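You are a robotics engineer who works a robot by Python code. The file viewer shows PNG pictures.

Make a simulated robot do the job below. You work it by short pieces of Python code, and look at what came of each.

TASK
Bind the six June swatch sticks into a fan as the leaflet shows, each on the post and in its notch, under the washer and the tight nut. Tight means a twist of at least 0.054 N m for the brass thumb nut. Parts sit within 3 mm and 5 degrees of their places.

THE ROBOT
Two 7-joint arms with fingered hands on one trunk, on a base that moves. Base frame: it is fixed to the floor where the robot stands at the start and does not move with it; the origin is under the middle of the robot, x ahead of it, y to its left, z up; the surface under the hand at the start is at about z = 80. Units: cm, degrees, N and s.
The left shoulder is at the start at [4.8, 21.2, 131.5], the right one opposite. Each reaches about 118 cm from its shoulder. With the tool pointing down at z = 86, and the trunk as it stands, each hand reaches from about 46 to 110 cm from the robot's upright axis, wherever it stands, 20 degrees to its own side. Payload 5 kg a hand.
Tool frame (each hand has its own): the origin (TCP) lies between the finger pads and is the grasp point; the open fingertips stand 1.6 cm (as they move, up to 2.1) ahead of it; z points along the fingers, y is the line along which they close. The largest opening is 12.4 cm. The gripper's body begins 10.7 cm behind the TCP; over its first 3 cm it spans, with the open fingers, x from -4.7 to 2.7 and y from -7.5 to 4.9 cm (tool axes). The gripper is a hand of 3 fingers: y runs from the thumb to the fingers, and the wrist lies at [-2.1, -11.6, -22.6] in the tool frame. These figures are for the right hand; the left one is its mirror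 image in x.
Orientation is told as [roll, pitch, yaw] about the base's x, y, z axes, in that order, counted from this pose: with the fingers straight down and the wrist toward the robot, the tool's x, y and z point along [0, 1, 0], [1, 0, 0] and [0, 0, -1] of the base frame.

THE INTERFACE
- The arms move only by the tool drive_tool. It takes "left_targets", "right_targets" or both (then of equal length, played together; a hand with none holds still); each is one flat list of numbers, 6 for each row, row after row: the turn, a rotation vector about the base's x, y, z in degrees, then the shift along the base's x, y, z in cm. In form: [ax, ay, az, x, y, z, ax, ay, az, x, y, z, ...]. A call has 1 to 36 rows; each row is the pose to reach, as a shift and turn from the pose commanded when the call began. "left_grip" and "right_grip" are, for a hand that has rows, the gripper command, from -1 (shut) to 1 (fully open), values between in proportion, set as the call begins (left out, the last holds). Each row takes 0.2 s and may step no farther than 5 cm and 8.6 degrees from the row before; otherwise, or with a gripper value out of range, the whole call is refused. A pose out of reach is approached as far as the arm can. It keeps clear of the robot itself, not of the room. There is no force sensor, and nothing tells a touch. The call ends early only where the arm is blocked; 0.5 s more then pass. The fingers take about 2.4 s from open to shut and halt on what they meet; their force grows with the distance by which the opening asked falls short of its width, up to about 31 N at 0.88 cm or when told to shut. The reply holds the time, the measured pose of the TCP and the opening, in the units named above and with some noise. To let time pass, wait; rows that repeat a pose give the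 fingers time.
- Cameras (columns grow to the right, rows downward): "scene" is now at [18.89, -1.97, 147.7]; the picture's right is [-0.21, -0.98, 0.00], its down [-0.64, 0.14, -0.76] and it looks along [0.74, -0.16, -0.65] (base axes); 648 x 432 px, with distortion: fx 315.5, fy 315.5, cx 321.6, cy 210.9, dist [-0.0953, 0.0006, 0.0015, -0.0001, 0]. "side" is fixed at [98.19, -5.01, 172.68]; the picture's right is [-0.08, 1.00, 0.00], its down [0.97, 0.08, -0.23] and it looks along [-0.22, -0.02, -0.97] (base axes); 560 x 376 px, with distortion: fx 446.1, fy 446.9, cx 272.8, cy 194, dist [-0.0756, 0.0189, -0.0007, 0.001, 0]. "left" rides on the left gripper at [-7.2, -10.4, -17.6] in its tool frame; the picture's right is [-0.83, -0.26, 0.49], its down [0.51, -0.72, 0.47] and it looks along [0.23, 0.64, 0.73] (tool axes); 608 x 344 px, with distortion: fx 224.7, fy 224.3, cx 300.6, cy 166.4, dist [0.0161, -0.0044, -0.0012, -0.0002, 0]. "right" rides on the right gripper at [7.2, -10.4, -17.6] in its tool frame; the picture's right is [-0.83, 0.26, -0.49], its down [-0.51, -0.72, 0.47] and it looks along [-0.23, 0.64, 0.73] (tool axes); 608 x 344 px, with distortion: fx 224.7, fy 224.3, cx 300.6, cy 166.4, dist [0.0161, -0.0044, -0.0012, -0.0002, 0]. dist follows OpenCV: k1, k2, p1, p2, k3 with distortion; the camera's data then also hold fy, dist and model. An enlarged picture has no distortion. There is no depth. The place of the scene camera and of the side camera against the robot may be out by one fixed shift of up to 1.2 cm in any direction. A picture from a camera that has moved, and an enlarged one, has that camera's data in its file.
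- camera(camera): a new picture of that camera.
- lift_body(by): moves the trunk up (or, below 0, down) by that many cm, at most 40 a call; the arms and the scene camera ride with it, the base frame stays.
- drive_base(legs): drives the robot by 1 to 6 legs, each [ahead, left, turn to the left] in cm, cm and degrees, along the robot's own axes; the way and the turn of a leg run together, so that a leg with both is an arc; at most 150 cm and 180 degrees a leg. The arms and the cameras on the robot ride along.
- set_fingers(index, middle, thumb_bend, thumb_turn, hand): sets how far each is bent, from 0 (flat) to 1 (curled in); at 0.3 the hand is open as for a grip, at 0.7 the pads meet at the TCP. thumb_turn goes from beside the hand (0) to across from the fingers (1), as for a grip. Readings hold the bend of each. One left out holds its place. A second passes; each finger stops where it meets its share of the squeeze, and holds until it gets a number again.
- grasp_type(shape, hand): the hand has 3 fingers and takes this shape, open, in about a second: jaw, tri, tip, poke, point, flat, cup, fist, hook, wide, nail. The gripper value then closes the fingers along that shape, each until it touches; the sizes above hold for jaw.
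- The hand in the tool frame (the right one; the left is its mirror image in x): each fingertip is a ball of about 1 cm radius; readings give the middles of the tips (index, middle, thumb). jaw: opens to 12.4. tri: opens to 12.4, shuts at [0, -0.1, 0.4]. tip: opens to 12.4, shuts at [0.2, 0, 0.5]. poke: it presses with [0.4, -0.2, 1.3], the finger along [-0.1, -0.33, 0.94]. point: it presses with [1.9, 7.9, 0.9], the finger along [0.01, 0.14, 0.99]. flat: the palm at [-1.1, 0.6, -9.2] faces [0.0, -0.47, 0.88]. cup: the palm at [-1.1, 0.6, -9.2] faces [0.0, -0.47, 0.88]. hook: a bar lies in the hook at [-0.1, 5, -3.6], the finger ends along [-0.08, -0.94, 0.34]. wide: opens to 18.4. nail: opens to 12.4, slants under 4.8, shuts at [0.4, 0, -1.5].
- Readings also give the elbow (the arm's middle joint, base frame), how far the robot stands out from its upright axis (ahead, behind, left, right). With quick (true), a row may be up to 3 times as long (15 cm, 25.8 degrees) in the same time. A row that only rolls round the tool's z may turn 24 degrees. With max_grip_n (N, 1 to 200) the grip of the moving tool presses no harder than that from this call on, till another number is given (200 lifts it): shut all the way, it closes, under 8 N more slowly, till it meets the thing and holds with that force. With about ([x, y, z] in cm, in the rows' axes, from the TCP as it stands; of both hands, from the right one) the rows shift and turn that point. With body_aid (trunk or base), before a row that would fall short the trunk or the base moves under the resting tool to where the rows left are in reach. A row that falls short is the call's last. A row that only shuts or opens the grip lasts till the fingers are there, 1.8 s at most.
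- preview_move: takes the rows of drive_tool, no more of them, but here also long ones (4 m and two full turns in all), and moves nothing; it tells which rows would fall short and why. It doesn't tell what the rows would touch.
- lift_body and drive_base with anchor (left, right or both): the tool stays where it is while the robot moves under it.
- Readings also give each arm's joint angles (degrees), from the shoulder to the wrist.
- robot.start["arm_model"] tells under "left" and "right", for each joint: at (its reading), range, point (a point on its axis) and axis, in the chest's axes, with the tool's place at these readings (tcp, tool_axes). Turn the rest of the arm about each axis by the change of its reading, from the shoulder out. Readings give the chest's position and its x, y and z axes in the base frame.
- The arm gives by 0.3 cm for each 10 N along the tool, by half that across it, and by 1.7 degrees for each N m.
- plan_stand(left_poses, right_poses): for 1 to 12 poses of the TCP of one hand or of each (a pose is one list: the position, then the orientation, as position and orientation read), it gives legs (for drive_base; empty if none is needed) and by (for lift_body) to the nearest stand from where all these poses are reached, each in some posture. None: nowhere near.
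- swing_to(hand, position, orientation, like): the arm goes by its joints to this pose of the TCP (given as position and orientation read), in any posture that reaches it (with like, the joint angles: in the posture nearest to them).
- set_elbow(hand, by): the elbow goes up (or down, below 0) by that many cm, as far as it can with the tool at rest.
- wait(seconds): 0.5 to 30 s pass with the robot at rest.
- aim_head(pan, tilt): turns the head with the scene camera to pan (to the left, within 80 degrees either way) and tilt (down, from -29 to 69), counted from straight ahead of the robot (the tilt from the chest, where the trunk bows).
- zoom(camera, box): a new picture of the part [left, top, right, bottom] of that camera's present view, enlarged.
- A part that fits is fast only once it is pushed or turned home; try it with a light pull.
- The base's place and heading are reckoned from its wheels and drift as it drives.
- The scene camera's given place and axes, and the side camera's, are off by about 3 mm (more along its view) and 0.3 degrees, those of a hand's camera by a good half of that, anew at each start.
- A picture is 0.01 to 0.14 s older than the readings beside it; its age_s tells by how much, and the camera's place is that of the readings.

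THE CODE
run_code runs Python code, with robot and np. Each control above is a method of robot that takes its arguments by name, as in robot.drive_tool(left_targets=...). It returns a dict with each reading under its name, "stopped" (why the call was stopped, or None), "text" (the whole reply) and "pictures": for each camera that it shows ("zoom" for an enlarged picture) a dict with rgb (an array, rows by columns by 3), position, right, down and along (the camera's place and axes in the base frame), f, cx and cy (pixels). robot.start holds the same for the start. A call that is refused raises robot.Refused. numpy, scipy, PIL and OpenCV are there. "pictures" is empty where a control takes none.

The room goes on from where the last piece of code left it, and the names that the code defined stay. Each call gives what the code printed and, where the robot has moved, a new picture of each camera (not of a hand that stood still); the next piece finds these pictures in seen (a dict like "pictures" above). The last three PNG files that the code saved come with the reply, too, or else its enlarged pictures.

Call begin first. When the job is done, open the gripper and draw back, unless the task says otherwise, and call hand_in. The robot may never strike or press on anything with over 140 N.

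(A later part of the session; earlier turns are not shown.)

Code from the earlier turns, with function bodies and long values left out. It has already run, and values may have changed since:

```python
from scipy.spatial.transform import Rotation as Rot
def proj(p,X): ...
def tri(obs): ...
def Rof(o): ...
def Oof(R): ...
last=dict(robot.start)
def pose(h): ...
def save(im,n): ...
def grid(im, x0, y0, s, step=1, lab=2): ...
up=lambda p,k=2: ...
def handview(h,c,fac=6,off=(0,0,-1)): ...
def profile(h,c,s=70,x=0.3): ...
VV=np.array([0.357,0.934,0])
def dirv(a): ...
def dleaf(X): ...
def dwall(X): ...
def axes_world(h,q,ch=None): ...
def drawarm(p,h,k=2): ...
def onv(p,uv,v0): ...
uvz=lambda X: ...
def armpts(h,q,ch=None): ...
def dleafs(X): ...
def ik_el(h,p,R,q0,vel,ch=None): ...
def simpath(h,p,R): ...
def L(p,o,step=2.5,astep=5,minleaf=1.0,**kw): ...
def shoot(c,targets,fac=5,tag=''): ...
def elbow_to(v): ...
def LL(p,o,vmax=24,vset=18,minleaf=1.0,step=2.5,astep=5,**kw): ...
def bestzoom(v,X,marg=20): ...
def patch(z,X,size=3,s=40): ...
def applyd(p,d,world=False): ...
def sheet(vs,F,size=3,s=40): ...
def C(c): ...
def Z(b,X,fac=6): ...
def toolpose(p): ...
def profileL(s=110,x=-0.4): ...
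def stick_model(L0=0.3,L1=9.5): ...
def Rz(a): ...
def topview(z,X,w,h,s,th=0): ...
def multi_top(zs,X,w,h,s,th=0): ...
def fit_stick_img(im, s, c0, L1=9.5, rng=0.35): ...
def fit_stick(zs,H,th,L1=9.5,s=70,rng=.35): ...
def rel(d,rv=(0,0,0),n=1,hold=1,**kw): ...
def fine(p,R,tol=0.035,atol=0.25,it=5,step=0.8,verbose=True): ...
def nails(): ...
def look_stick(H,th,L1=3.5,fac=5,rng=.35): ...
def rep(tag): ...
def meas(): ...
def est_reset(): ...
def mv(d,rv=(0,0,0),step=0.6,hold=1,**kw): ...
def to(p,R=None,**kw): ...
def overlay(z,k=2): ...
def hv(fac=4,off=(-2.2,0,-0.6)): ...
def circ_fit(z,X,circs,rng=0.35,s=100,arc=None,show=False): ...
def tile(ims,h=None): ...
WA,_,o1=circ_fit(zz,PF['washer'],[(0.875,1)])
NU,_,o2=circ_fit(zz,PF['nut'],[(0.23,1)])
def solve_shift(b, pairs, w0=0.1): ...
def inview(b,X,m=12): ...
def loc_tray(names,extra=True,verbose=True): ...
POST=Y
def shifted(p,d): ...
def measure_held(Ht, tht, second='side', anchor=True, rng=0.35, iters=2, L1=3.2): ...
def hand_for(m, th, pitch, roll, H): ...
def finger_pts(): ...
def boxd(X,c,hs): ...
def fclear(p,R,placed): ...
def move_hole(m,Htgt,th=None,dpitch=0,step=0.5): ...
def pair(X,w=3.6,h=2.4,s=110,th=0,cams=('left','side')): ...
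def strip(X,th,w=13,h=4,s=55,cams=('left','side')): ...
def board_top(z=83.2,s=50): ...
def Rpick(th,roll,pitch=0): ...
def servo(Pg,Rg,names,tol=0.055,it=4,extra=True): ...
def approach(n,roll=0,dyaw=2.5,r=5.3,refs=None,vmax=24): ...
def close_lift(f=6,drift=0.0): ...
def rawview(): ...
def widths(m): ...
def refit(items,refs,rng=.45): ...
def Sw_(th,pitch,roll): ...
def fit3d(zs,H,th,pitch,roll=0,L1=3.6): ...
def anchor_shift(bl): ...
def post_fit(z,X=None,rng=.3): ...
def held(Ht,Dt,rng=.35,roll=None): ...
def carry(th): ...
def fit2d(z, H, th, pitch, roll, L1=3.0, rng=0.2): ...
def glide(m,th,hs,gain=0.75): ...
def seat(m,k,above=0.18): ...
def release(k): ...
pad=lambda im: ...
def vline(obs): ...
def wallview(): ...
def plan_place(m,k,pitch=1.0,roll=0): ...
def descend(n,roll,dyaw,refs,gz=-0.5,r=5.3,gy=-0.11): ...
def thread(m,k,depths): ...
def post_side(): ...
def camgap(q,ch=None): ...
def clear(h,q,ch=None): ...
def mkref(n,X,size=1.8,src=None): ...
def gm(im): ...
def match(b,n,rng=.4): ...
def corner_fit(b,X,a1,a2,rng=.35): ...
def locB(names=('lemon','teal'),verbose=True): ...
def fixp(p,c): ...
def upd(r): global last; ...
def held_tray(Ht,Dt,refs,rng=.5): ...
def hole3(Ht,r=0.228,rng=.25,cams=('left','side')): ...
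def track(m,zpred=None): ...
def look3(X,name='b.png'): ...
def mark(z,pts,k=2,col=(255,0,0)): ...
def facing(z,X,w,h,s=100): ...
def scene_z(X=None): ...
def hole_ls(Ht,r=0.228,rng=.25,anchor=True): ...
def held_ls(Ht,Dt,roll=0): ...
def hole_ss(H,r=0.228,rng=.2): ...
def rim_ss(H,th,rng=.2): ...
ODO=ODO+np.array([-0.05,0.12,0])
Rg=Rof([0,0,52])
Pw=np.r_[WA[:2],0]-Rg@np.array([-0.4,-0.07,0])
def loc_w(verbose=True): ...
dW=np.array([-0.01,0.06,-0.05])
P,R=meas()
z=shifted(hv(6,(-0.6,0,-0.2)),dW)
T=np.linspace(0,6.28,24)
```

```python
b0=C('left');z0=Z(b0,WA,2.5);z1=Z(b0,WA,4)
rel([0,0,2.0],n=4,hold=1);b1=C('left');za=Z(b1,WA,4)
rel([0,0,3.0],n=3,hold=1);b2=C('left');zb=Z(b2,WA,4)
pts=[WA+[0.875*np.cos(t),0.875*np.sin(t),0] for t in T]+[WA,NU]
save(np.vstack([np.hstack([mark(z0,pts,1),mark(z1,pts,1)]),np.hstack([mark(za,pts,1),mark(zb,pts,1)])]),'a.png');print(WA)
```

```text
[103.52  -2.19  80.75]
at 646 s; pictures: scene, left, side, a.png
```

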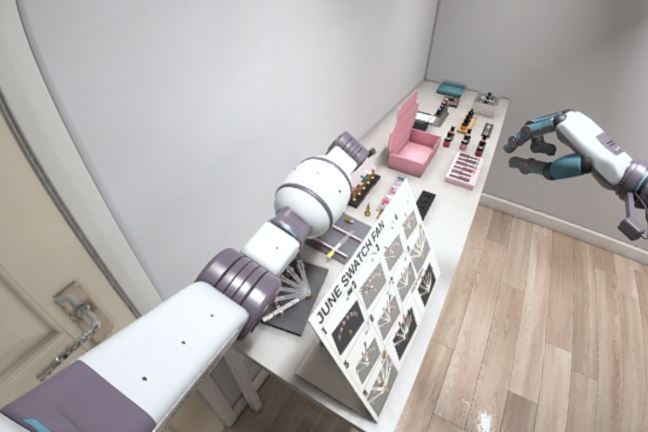

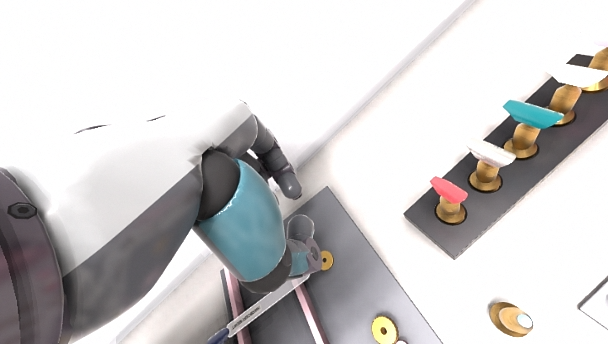

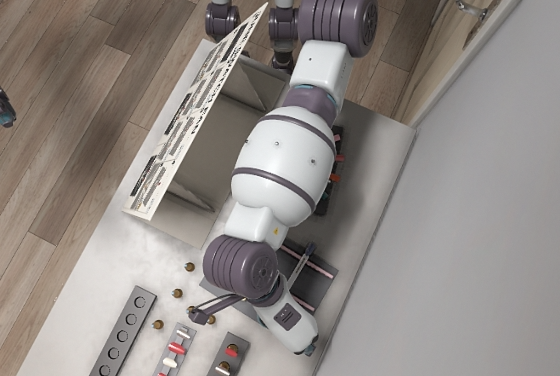

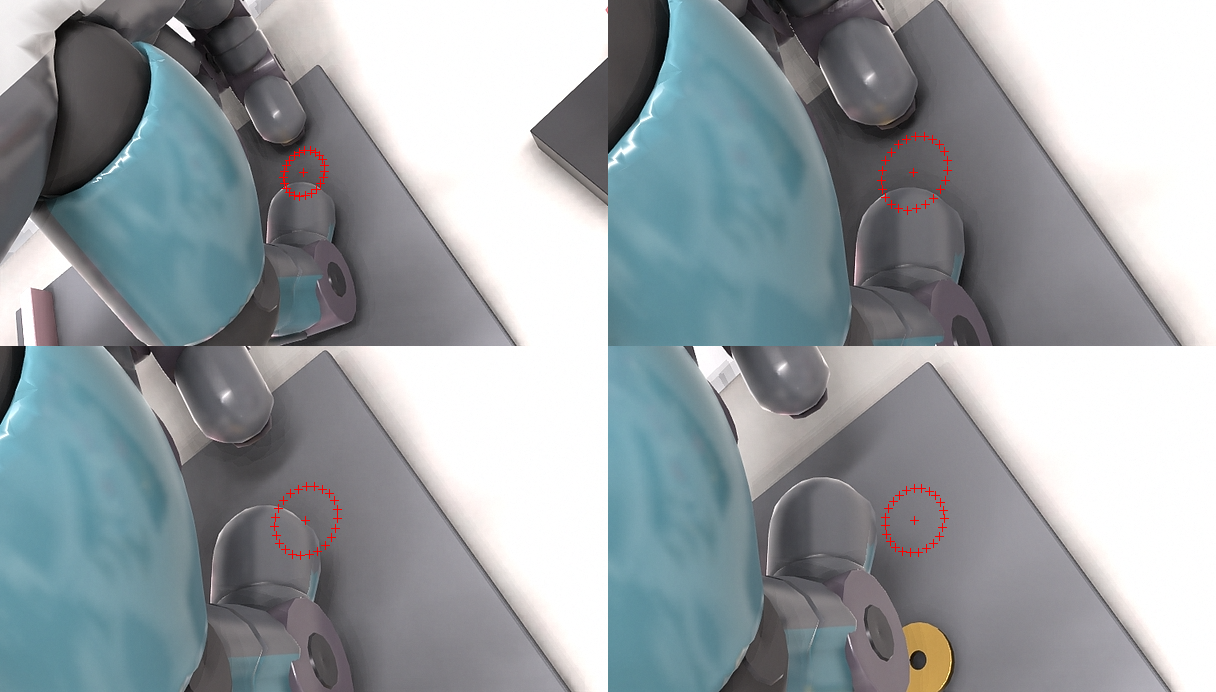

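```python
LL([95,0,89],[0,0,50],vmax=26,vset=21)
b=C('left');bs=C('side')
X=np.array([99,-6,80.75])
save(np.hstack([multi_top([Z(b,X,3),b],X,22,22,30,0),multi_top([Z(bs,X,3)],X,22,22,30,0)]),'a.png')
```

```text
left [np.float64(94.93), np.float64(0.1), np.float64(89.05)] [0.0, 0.5, 49.6] w 1.91 q [59.3, 8.1, -26.2, 74.7, -10.7, -96.8, 65.6] elb [np.float64(46.47), np.float64(9.18), np.float64(99.49)] stopped None t 647.3
   clear (8.3, 11.5, 9.8, array([40.2, 25. , 99.7])) chest [np.float64(10.24), np.float64(-17.18), np.float64(133.5)]
at 647 s; pictures: scene, left, side, a.png
```

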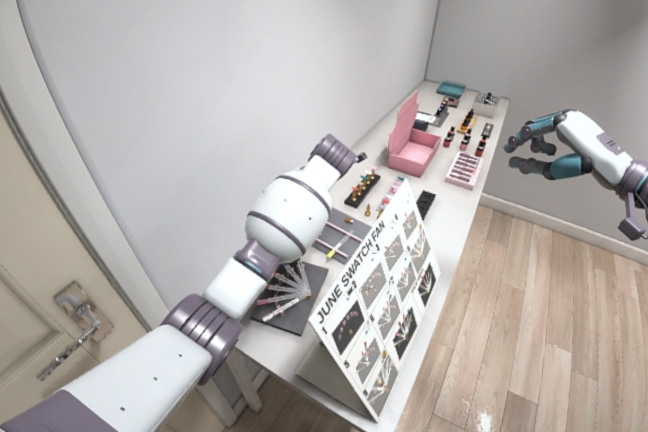

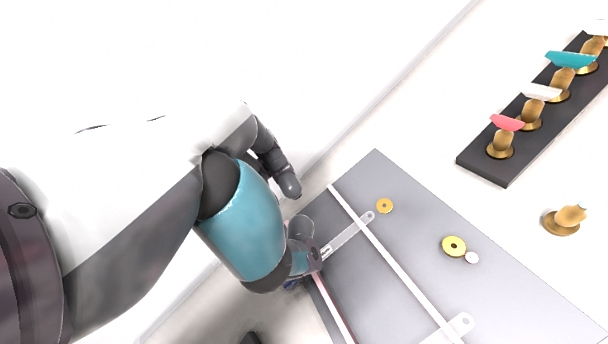

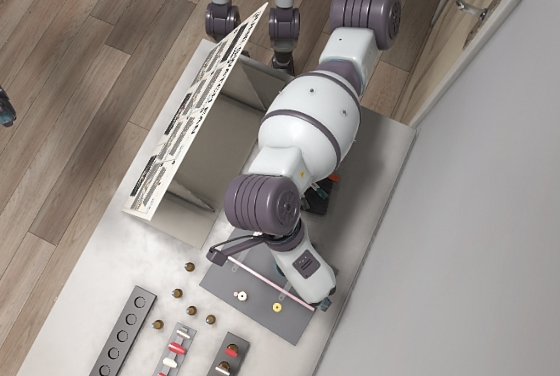

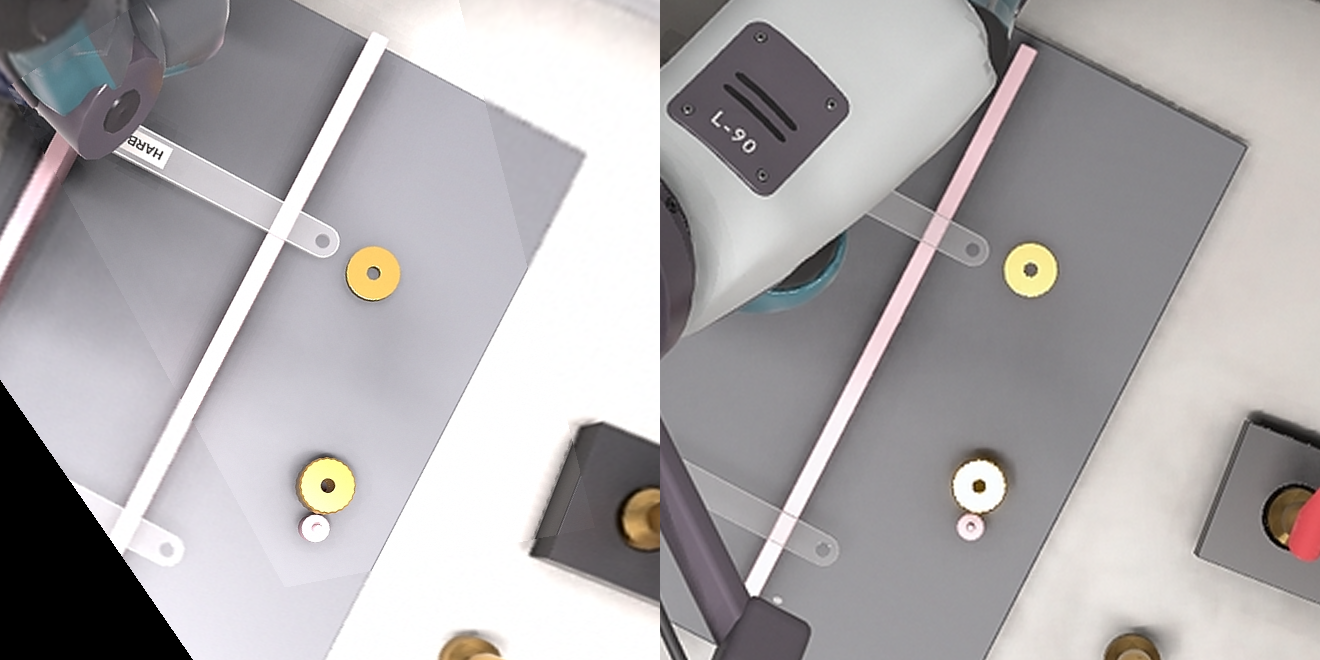

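```python
WA0=WA.copy();WA=np.array([100.33,-4.0,80.75])
bs=C('side');Ys,sc,o1=circ_fit(Z(bs,WA),WA,[(0.875,1),(0.23,.5)]);print(Ys,sc)
P,R=loc_tray(['harb','lemon'],extra=False);b=C('left');d=P-toolpose(b)[0]
zl=shifted(Z(b,WA),d);Yl,sc,o2=circ_fit(zl,WA,[(0.875,1),(0.23,.5)]);print(Yl,sc)
zs=Z(bs,WA);print(tri([(zs,proj(zs,Ys)[0]),(zl,proj(zl,Yl)[0])]))
Yn,sc,o3=circ_fit(Z(bs,NU),NU,[(0.23,1)]);print(Yn-NU)
WA=Ys.copy()
save(np.vstack([up(Z(b,WA,6),2),up(Z(b,NU,6),2)]),'a.png');save(tile([o1,o2,o3],300),'b.png')
```

```text
[100.36  -3.97  80.75] 1.4972479517128559
  shift [-0.09  0.11  0.06] [0.013, 0.015] [0.01 0.01 0.04]
[100.36  -3.97  80.75] 1.4275945775542151
(array([100.36,  -3.97,  80.77]), array([0., 0.]))
[-0.   -0.01  0.  ]
at 647 s; pictures: loc.png, a.png, b.png
```

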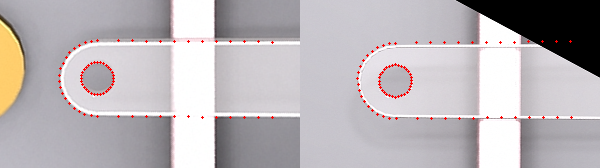

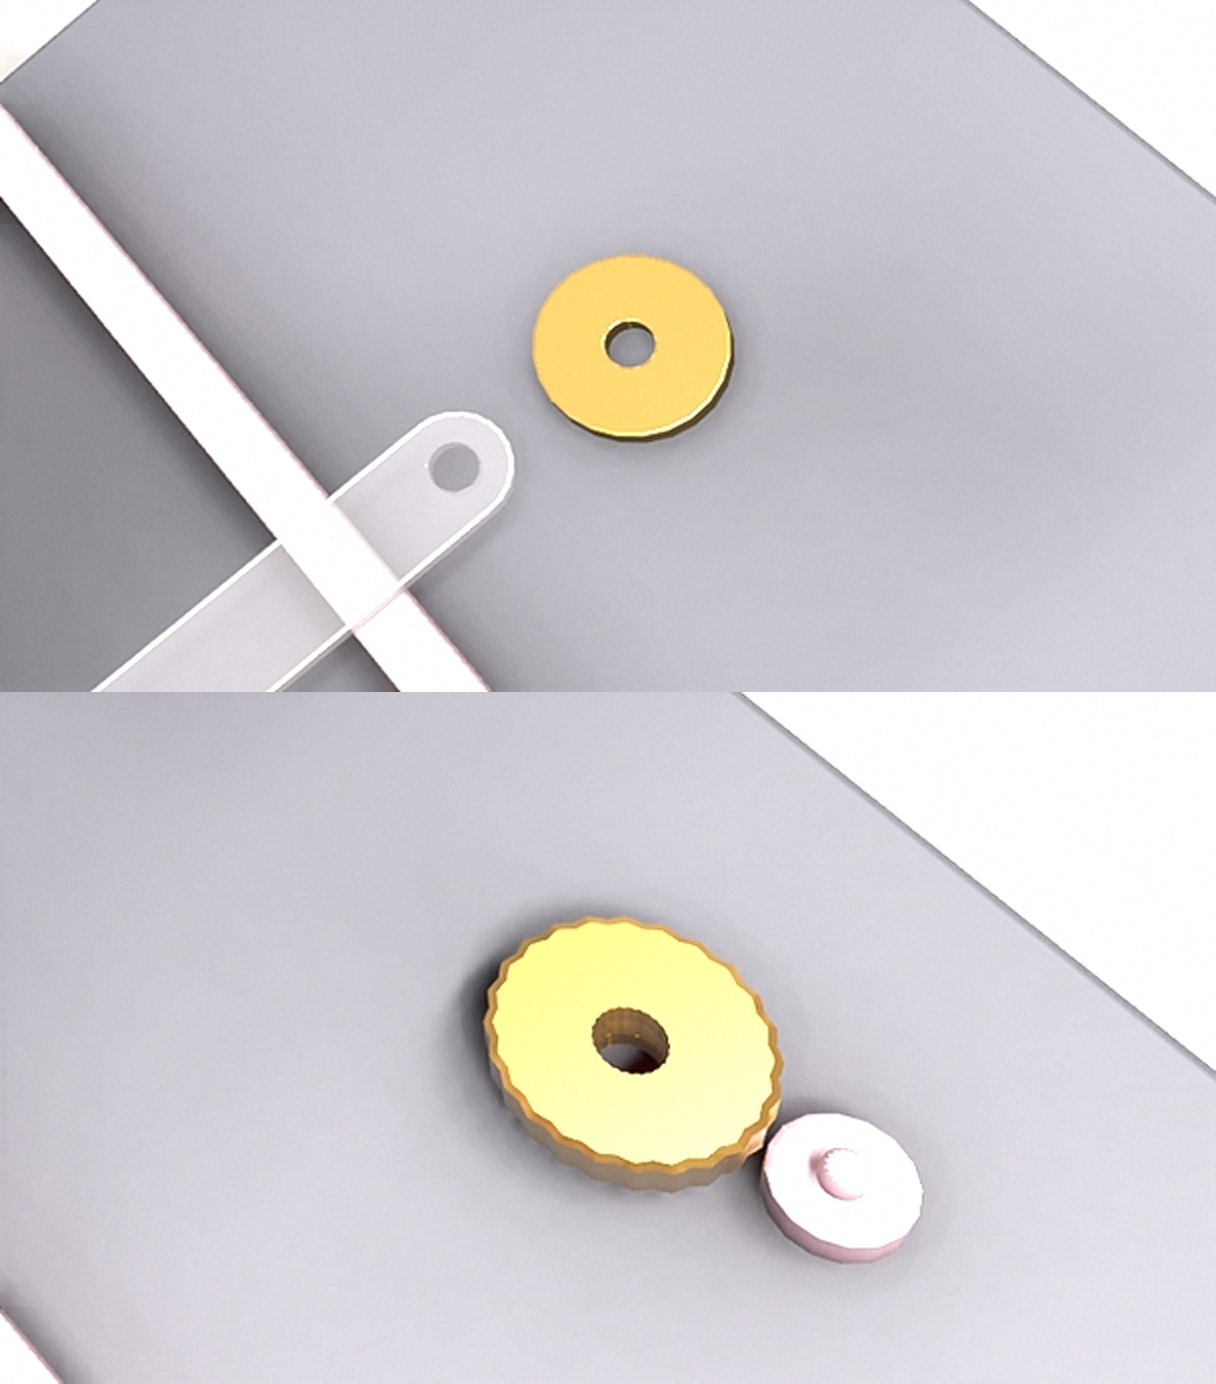

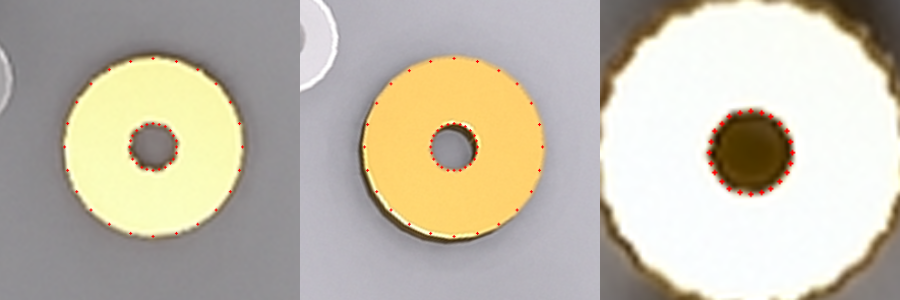

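```python
Rg=Rof([0,0,56]);Pw=np.r_[WA[:2],0]-Rg@np.array([-0.4,-0.08,0]);Pw[2]=80.6
print(simpath('left',Pw,Rg))
LL(Pw+[0,0,4.6]-d,Rg,vmax=26,vset=21);upd(robot.wait(seconds=0.5))
P,R=loc_w();dW=P-meas()[0];print(dW,Pw-P,last['left_width'])
pts=[WA+[0.875*np.cos(t),0.875*np.sin(t),0] for t in T]+[WA]
a=mark(shifted(hv(4,(-0.6,0,1.5)),dW),pts,1)
rel(Pw+[0,0,1.7]-P,Rot.from_matrix(Rg@R.T).as_rotvec(degrees=True),n=4,hold=2)
P,R=meas();print(Pw-P-dW)
save(np.hstack([a,mark(shifted(hv(4,(-0.6,0,0.5)),dW),pts,1)]),'a.png')
```

```text
(array([ 5.7, 12.7,  8.2]), np.float64(0.0), array([ 66.,   0., -28.,  50., -15., -85.,  77.]))
left [np.float64(100.15), np.float64(-3.76), np.float64(85.1)] [0.4, -0.3, 56.3] w 1.91 q [66.6, 0.6, -27.1, 53.6, -15.6, -90.1, 74.8] elb [np.float64(50.61), np.float64(2.36), np.float64(104.15)] stopped None t 648.7
   clear (5.0, 14.9, 9.7, array([ 46.2,  20.6, 104.1])) chest [np.float64(10.21), np.float64(-17.14), np.float64(133.5)]
  shift [-0.08 -0.03 -0.13] [0.024, 0.022] [0.01 0.02 0.06]
[-0.03 -0.02 -0.1 ] [-0.12  0.14 -4.39] 1.91
[-0.06 -0.13 -1.64]
at 651 s; pictures: scene, left, side, loc.png, a.png
```

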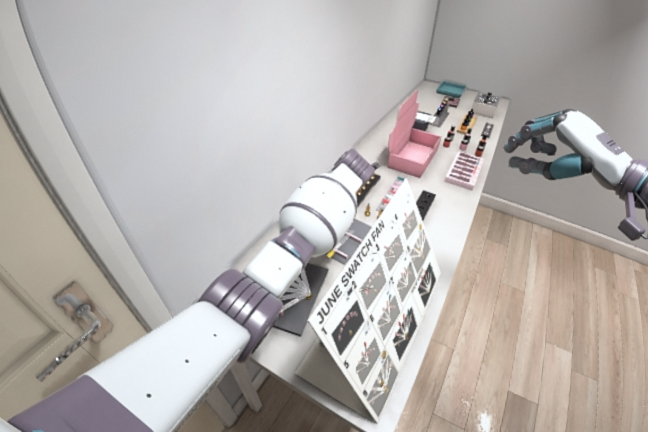

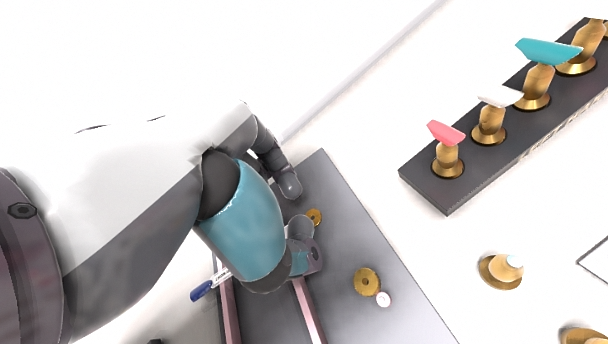

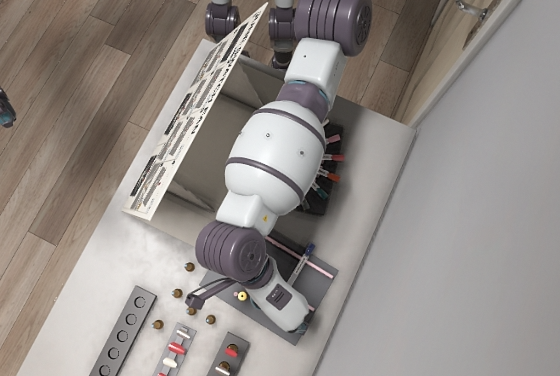

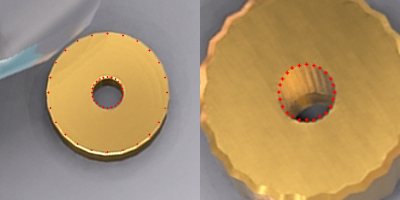

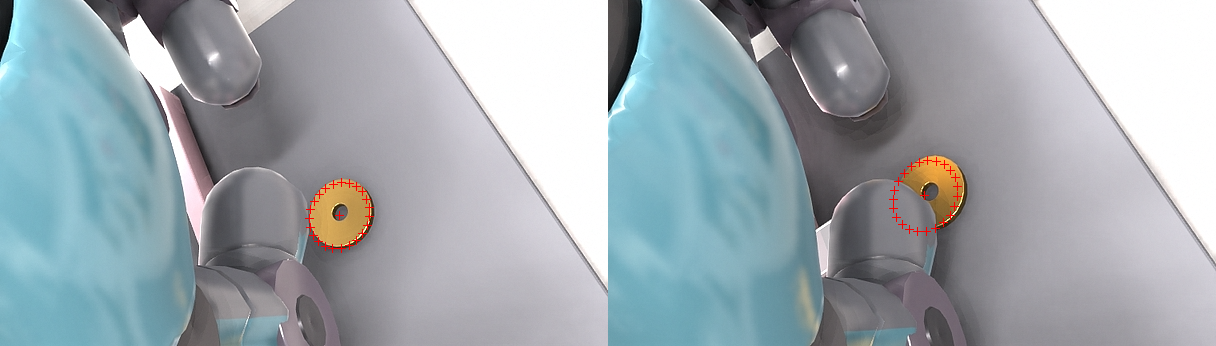

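```python
def loc_w2(verbose=True):
    b=C('left');pairs=[];ims=[]
    for X,cs in((WA,[(0.875,.7),(0.23,1)]),(NU,[(0.23,1),(0.93,.5)])):
        Y,sc,o=circ_fit(Z(b,X,6),X,cs,rng=.25);pairs.append((X,Y));ims.append(o)
    d,rs,sd=solve_shift(b,pairs);P,R=toolpose(b)
    if verbose: print('  shift',d,rs,sd)
    save(tile(ims,200),'loc.png');return P+d,R
P,R=loc_w2();print(Pw-P)
rel(Pw-P+[0,0,0.55],n=3,hold=2);P,R=loc_w2();print(Pw-P,last['left_fingertips'])
rel(Pw-P,n=2,hold=2);P,R=loc_w2();print(Pw-P,last['left_fingertips'],Oof(R))
save(overlay(hv(6,(-0.6,0,-0.2))),'a.png')
```

```text
shift [-0.16  0.05 -0.11] [0.029, 0.026] [0.01 0.02 0.05]
[ 0.05 -0.13 -1.66]
  shift [-0.03  0.18 -0.04] [0.028, 0.027] [0.01 0.02 0.05]
[ 0.02 -0.01 -0.58] [[-0.54, 2.04, -1.44], [1.27, -0.37, -5.7], [-0.2, -2.06, -1.6]]
  shift [-0.1   0.05 -0.07] [0.019, 0.017] [0.01 0.03 0.05]
[0.01 0.03 0.09] [[-0.54, 2.04, -1.44], [1.27, -0.37, -5.7], [-0.2, -2.06, -1.6]] [-0.26  0.36 56.24]
at 653 s; pictures: scene, left, side, loc.png, a.png
```

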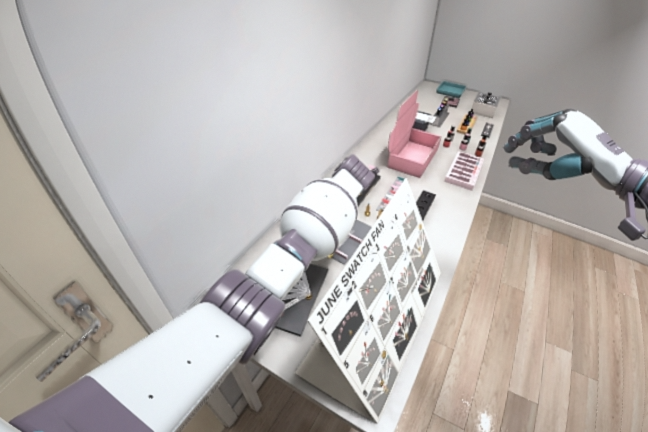

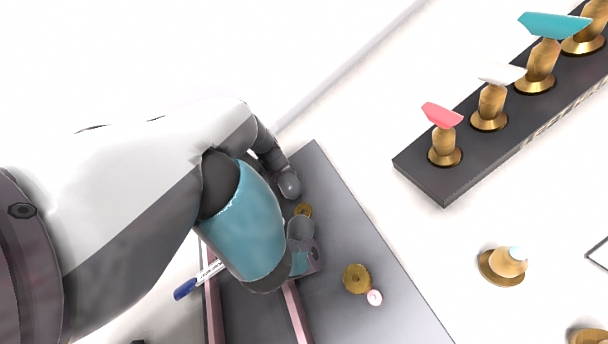

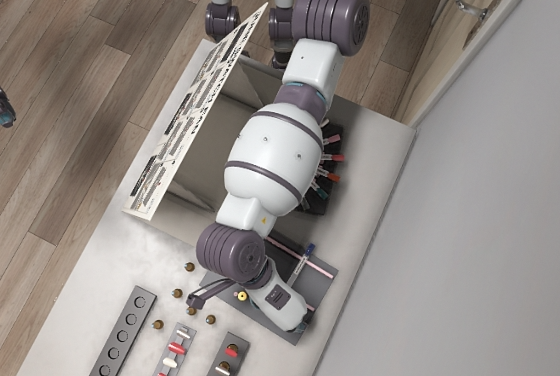

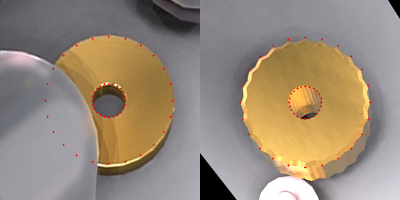

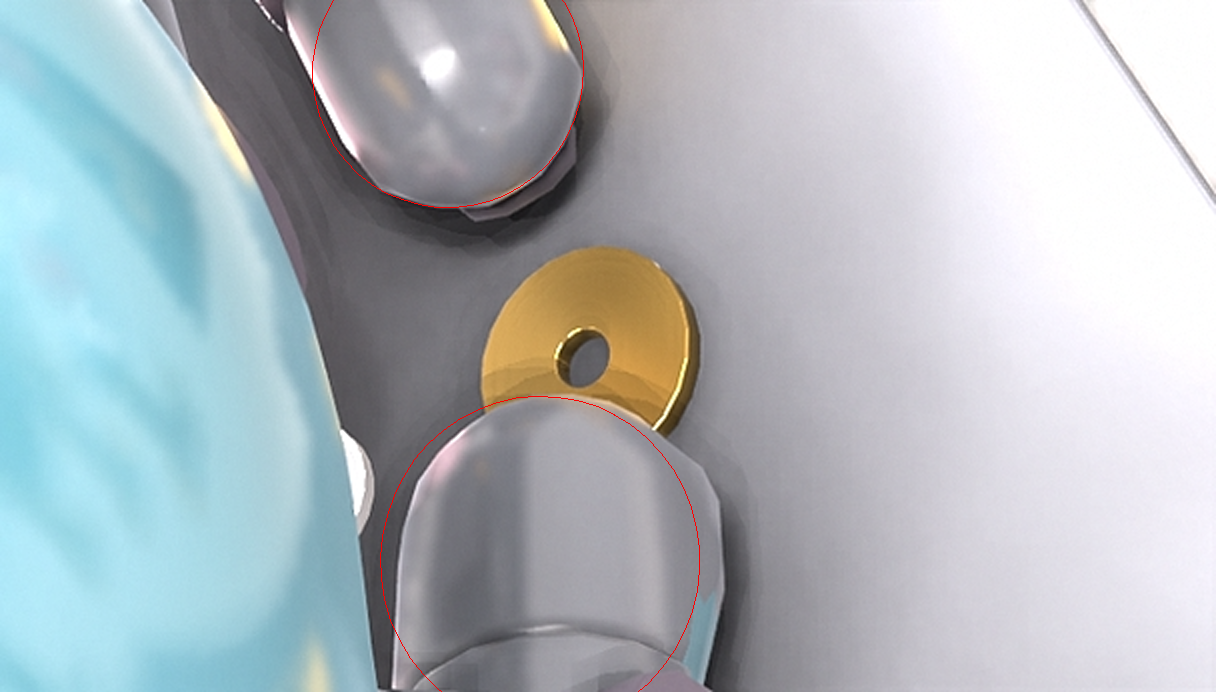

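```python
for i in range(5):
    rel([0,0,-0.1],n=1,hold=2);P,R=loc_w2(False);print(i,P,R.T@(WA-P),Oof(R),last['left_fingertips'],last['left_position'][2])
    ft=np.array(last['left_fingertips'])
    if abs(ft[0][2]+1.44)+abs(ft[2][2]+1.6)>0.035 or P[2]<80.08: break
save(overlay(hv(6,(-0.6,0,-0.2))),'a.png')
```

```text
0 [100.04  -3.68  80.39] [-0.42 -0.06 -0.36] [-0.27  0.33 56.27] [[-0.54, 2.04, -1.44], [1.27, -0.37, -5.7], [-0.2, -2.06, -1.6]] 80.48
1 [100.06  -3.71  80.33] [-0.4  -0.05 -0.41] [-0.29  0.37 56.23] [[-0.54, 2.04, -1.44], [1.27, -0.37, -5.7], [-0.2, -2.06, -1.6]] 80.27
2 [100.05  -3.69  80.2 ] [-0.42 -0.06 -0.55] [-0.18  0.4  56.27] [[-0.54, 2.04, -1.44], [1.27, -0.37, -5.7], [-0.2, -2.06, -1.6]] 80.31
3 [100.05  -3.68  80.14] [-0.42 -0.07 -0.6 ] [-0.24  0.39 56.3 ] [[-0.54, 2.04, -1.44], [1.27, -0.37, -5.7], [-0.2, -2.06, -1.6]] 80.07
4 [100.05  -3.67  80.12] [-0.42 -0.07 -0.62] [-0.26  0.37 56.3 ] [[-0.54, 2.04, -1.44], [1.27, -0.37, -5.7], [-0.2, -2.06, -1.6]] 80.04
at 656 s; pictures: scene, left, side, loc.png, a.png
```

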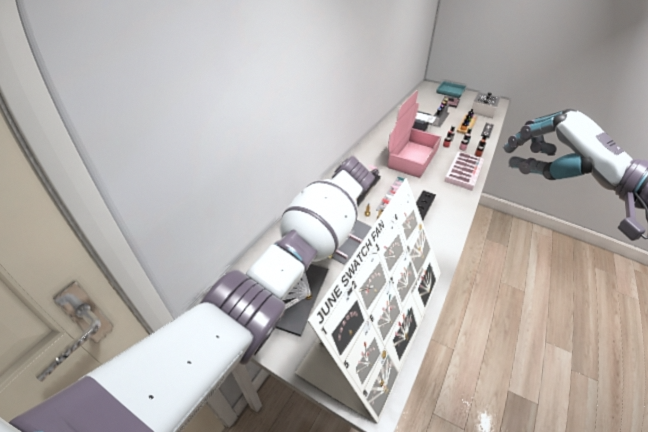

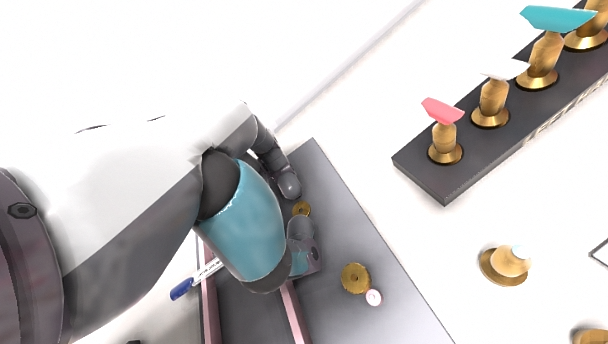

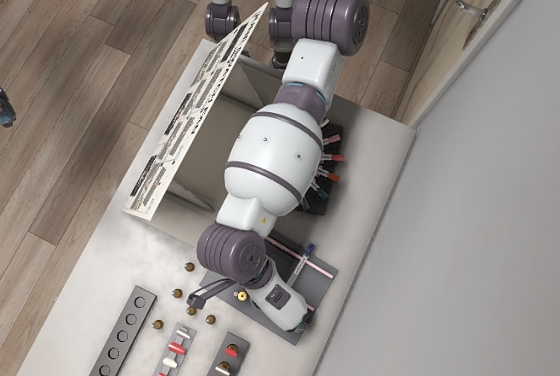

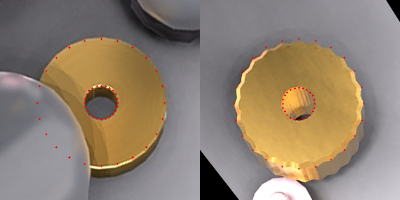

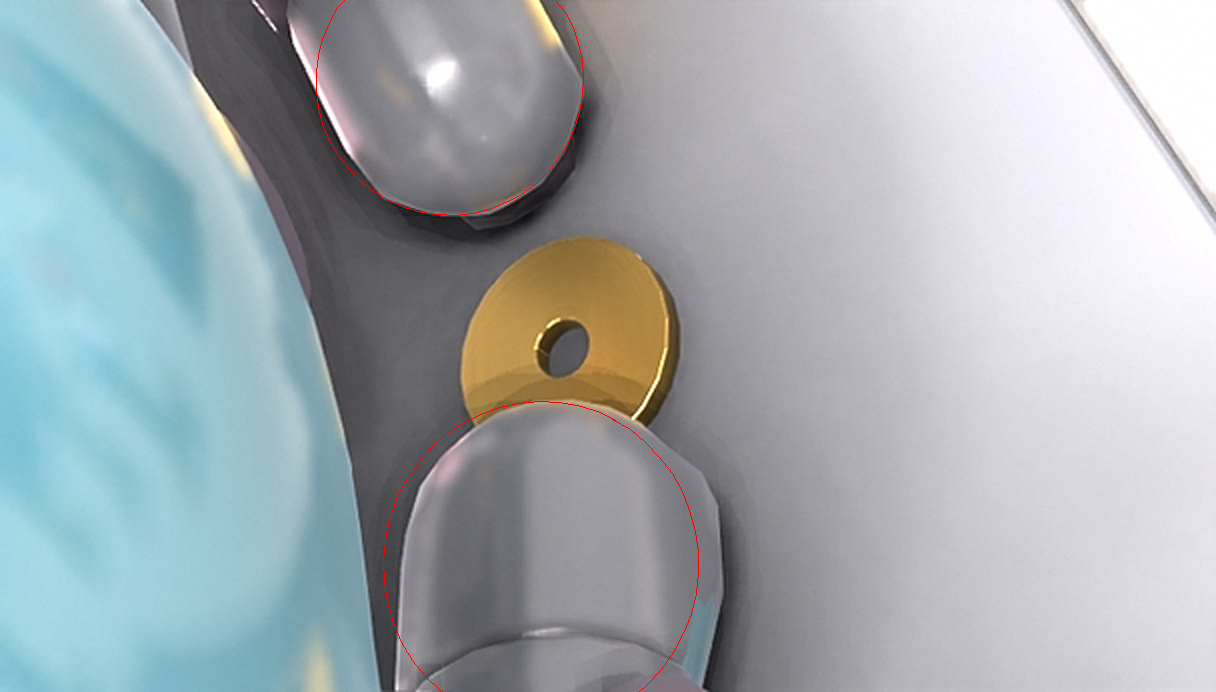

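```python
rel([0,0,-0.07],n=1,hold=2);P,R=loc_w2(False);print(P,R.T@(WA-P),Oof(R),last['left_fingertips'])
a=overlay(hv(6,(-0.6,0,-0.2)),1)
r=upd(robot.drive_tool(left_targets=[0]*6,left_grip=-1,max_grip_n=5));upd(robot.wait(seconds=1.0));print(last['left_width'],last['left_fingertips'])
b_=overlay(hv(6,(-0.6,0,-0.2)),1)
rel([0,0,0.8],n=2);print(last['left_width'],last['left_fingertips'])
save(np.vstack([np.hstack([a,b_]),overlay(hv(6,(-0.6,0,-0.2)))]),'a.png')
```

```text
[100.06  -3.66  80.06] [-0.42 -0.09 -0.69] [-0.23  0.32 56.15] [[-0.46, 1.84, -1.49], [1.27, -0.37, -5.7], [-0.2, -2.06, -1.6]]
0.93 [[-0.58, 1.39, -1.48], [1.34, -0.43, -6.79], [-0.38, -1.66, -1.62]]
0.92 [[-0.58, 1.39, -1.48], [1.26, -0.39, -6.53], [-0.38, -1.66, -1.62]]
at 661 s; pictures: scene, left, side, loc.png, a.png
```

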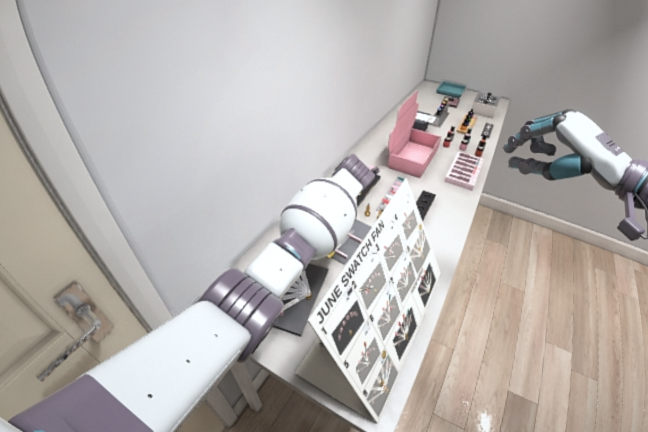

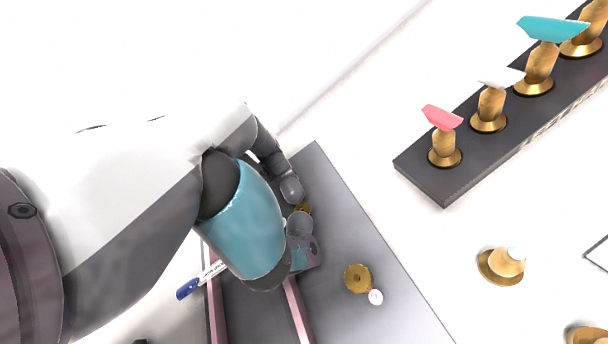

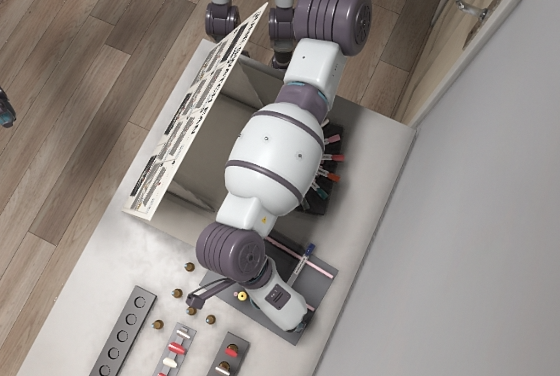

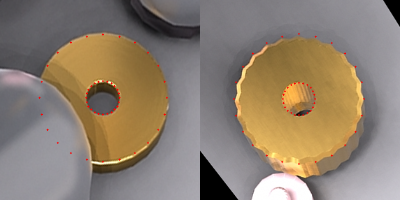

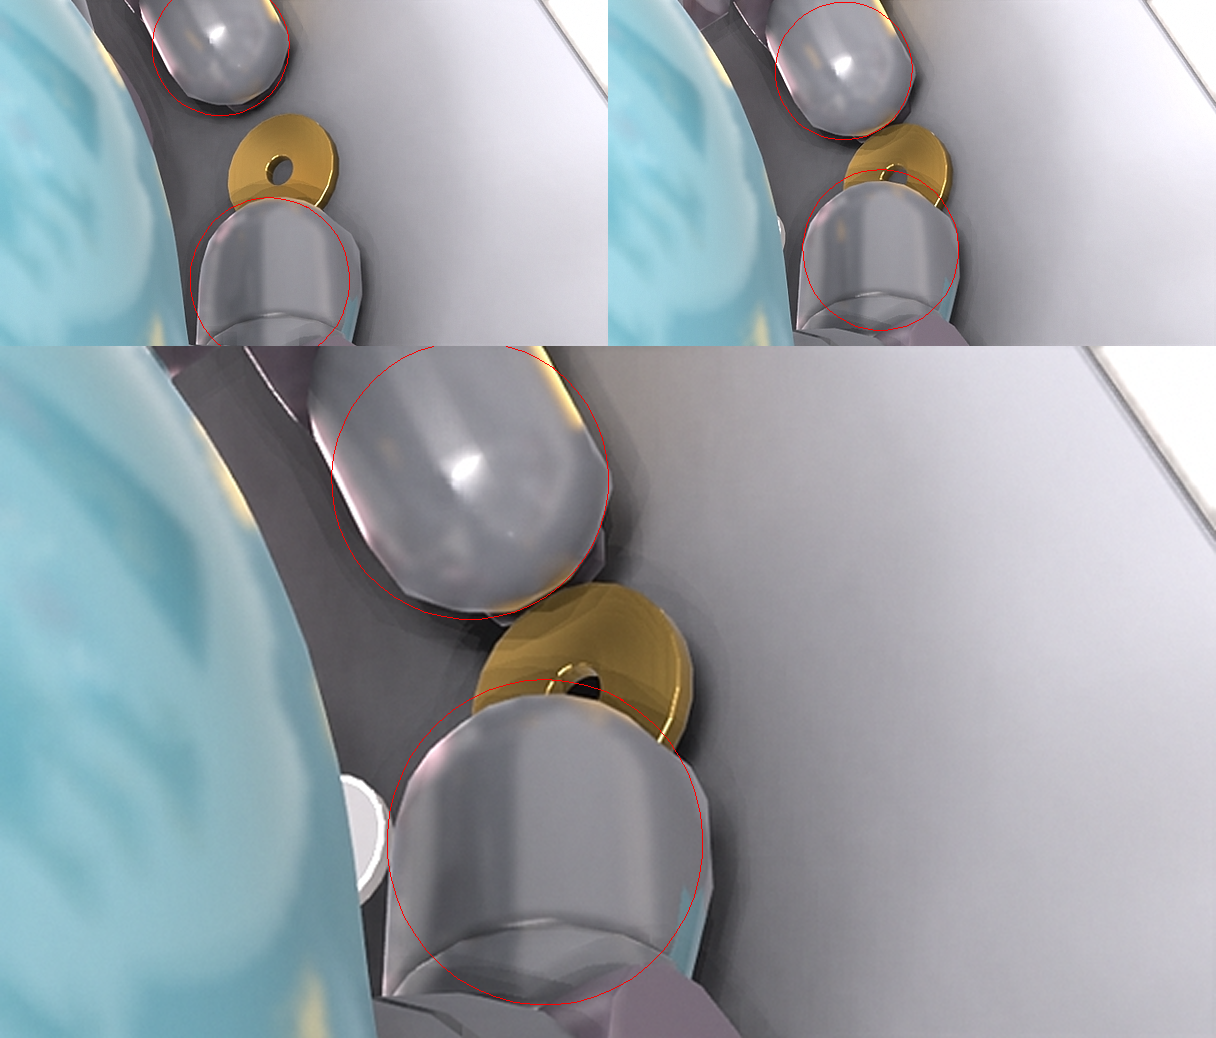

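```python
rel([0,0,2.4],n=3);a=overlay(hv(6,(-0.6,0,-0.2)),1);print(last['left_width'],last['left_fingertips'])
rel(np.array([0,0,4])-VV*1.5,n=3)
LL([83,-1,90],[0,0,30],step=2,astep=4,vmax=23,vset=19);b_=overlay(hv(6,(-0.6,0,-0.2)),1);print(last['left_width'],last['left_fingertips'])
save(np.hstack([a,b_]),'a.png')
```

```text
0.92 [[-0.58, 1.39, -1.48], [1.26, -0.39, -6.53], [-0.38, -1.66, -1.62]]
   elbow -1.4 [40.62 20.53 98.07]
   elbow -1.6 [34.73 21.38 94.06]
left [np.float64(82.93), np.float64(-0.79), np.float64(89.74)] [0.0, -0.4, 30.1] w 0.8 q [44.6, 14.0, -24.1, 101.9, -6.1, -98.2, 49.7] elb [np.float64(36.27), np.float64(13.82), np.float64(92.75)] stopped None t 667.8
   clear (5.4, 10.6, 8.6, array([29.2, 26.1, 92.9])) chest [np.float64(10.21), np.float64(-17.24), np.float64(133.57)]
0.8 [[-0.54, 1.36, -1.39], [1.2, -0.39, -6.61], [-0.19, -1.73, -1.61]]
at 668 s; pictures: scene, left, side, a.png
```

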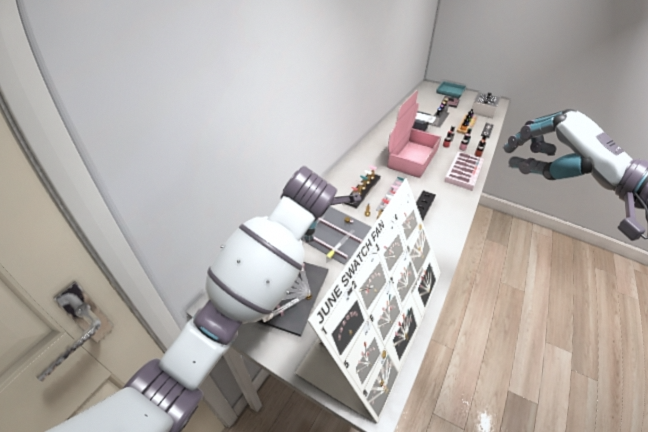

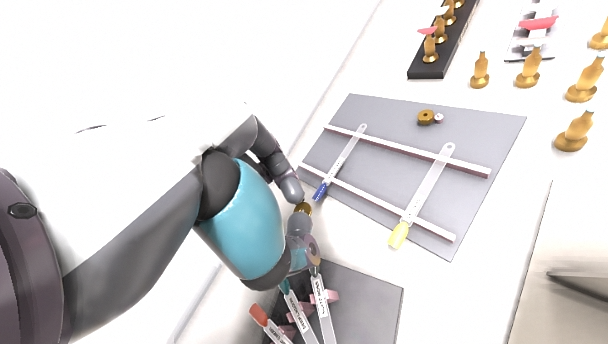

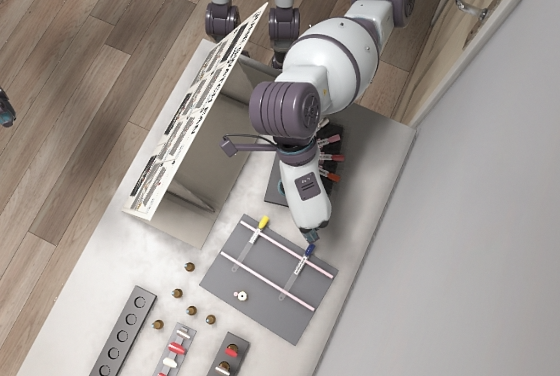

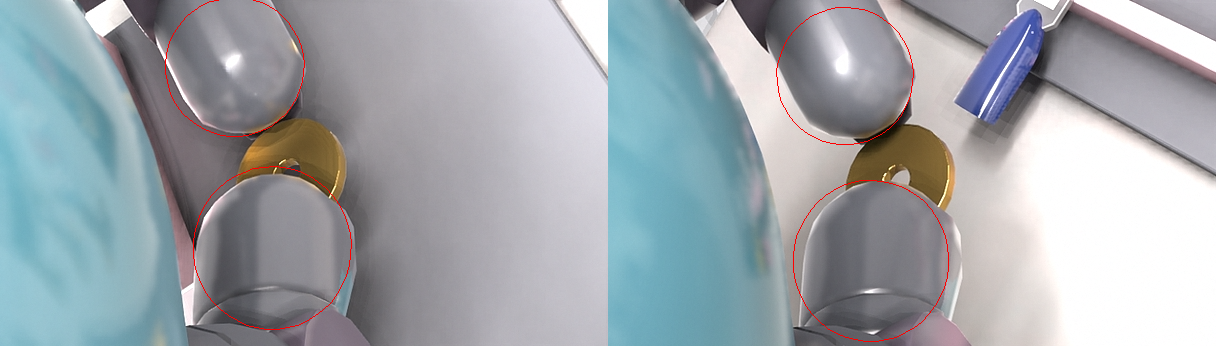

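```python
Rr=Rof([0,0,-62]);Wt0=np.array([-0.55,-0.2,-0.55]);tp=POST+[0,0,2.0]+Rr[:,0]*1.0-Rr@Wt0
LL(tp+[2,2,2],Rof([0,0,-35]),step=2,astep=4,vmax=23,vset=19)
LL(tp,Rr,step=2,astep=4,vmax=26,vset=22);upd(robot.wait(seconds=0.5));print(last['left_width'],last['left_fingertips'],camgap(np.array(last['left_joint angles'])))
save(overlay(hv(6,(-1.2,0,0.4))),'a.png');save(up(Z(C('scene'),POST+[0,0,1],12),2),'b.png')
```

```text
elbow -2.1 [30.12 20.53 91.3 ]
   elbow -1.6 [26.33 21.27 89.71]
   elbow -1.6 [23.22 21.03 88.78]
   elbow -1.4 [21.96 20.69 88.11]
left [np.float64(72.74), np.float64(-2.05), np.float64(88.51)] [0.5, 0.2, -35.1] w 0.92 q [32.1, 17.1, -10.0, 113.4, 32.2, -87.8, -13.6] elb [np.float64(27.27), np.float64(17.25), np.float64(89.33)] stopped None t 677.4
   clear (8.4, 8.3, 6.9, array([19.5, 26. , 89.5])) chest [np.float64(10.29), np.float64(-17.3), np.float64(133.58)]
   elbow -1.9 [20.5  23.77 88.88]
left [np.float64(70.65), np.float64(-4.14), np.float64(86.43)] [0.7, 0.1, -62.3] w 0.87 q [33.1, 16.2, -9.1, 108.3, 46.4, -92.5, -39.1] elb [np.float64(28.29), np.float64(16.78), np.float64(89.59)] stopped None t 680.9
   clear (12.1, 7.2, 7.1, array([20.5, 25.6, 89.6])) chest [np.float64(10.29), np.float64(-17.28), np.float64(133.59)]
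0.87 [[-0.59, 1.42, -1.46], [1.36, -0.37, -6.5], [-0.25, -1.72, -1.62]] 1.9
at 681 s; pictures: scene, left, side, a.png, b.png
```

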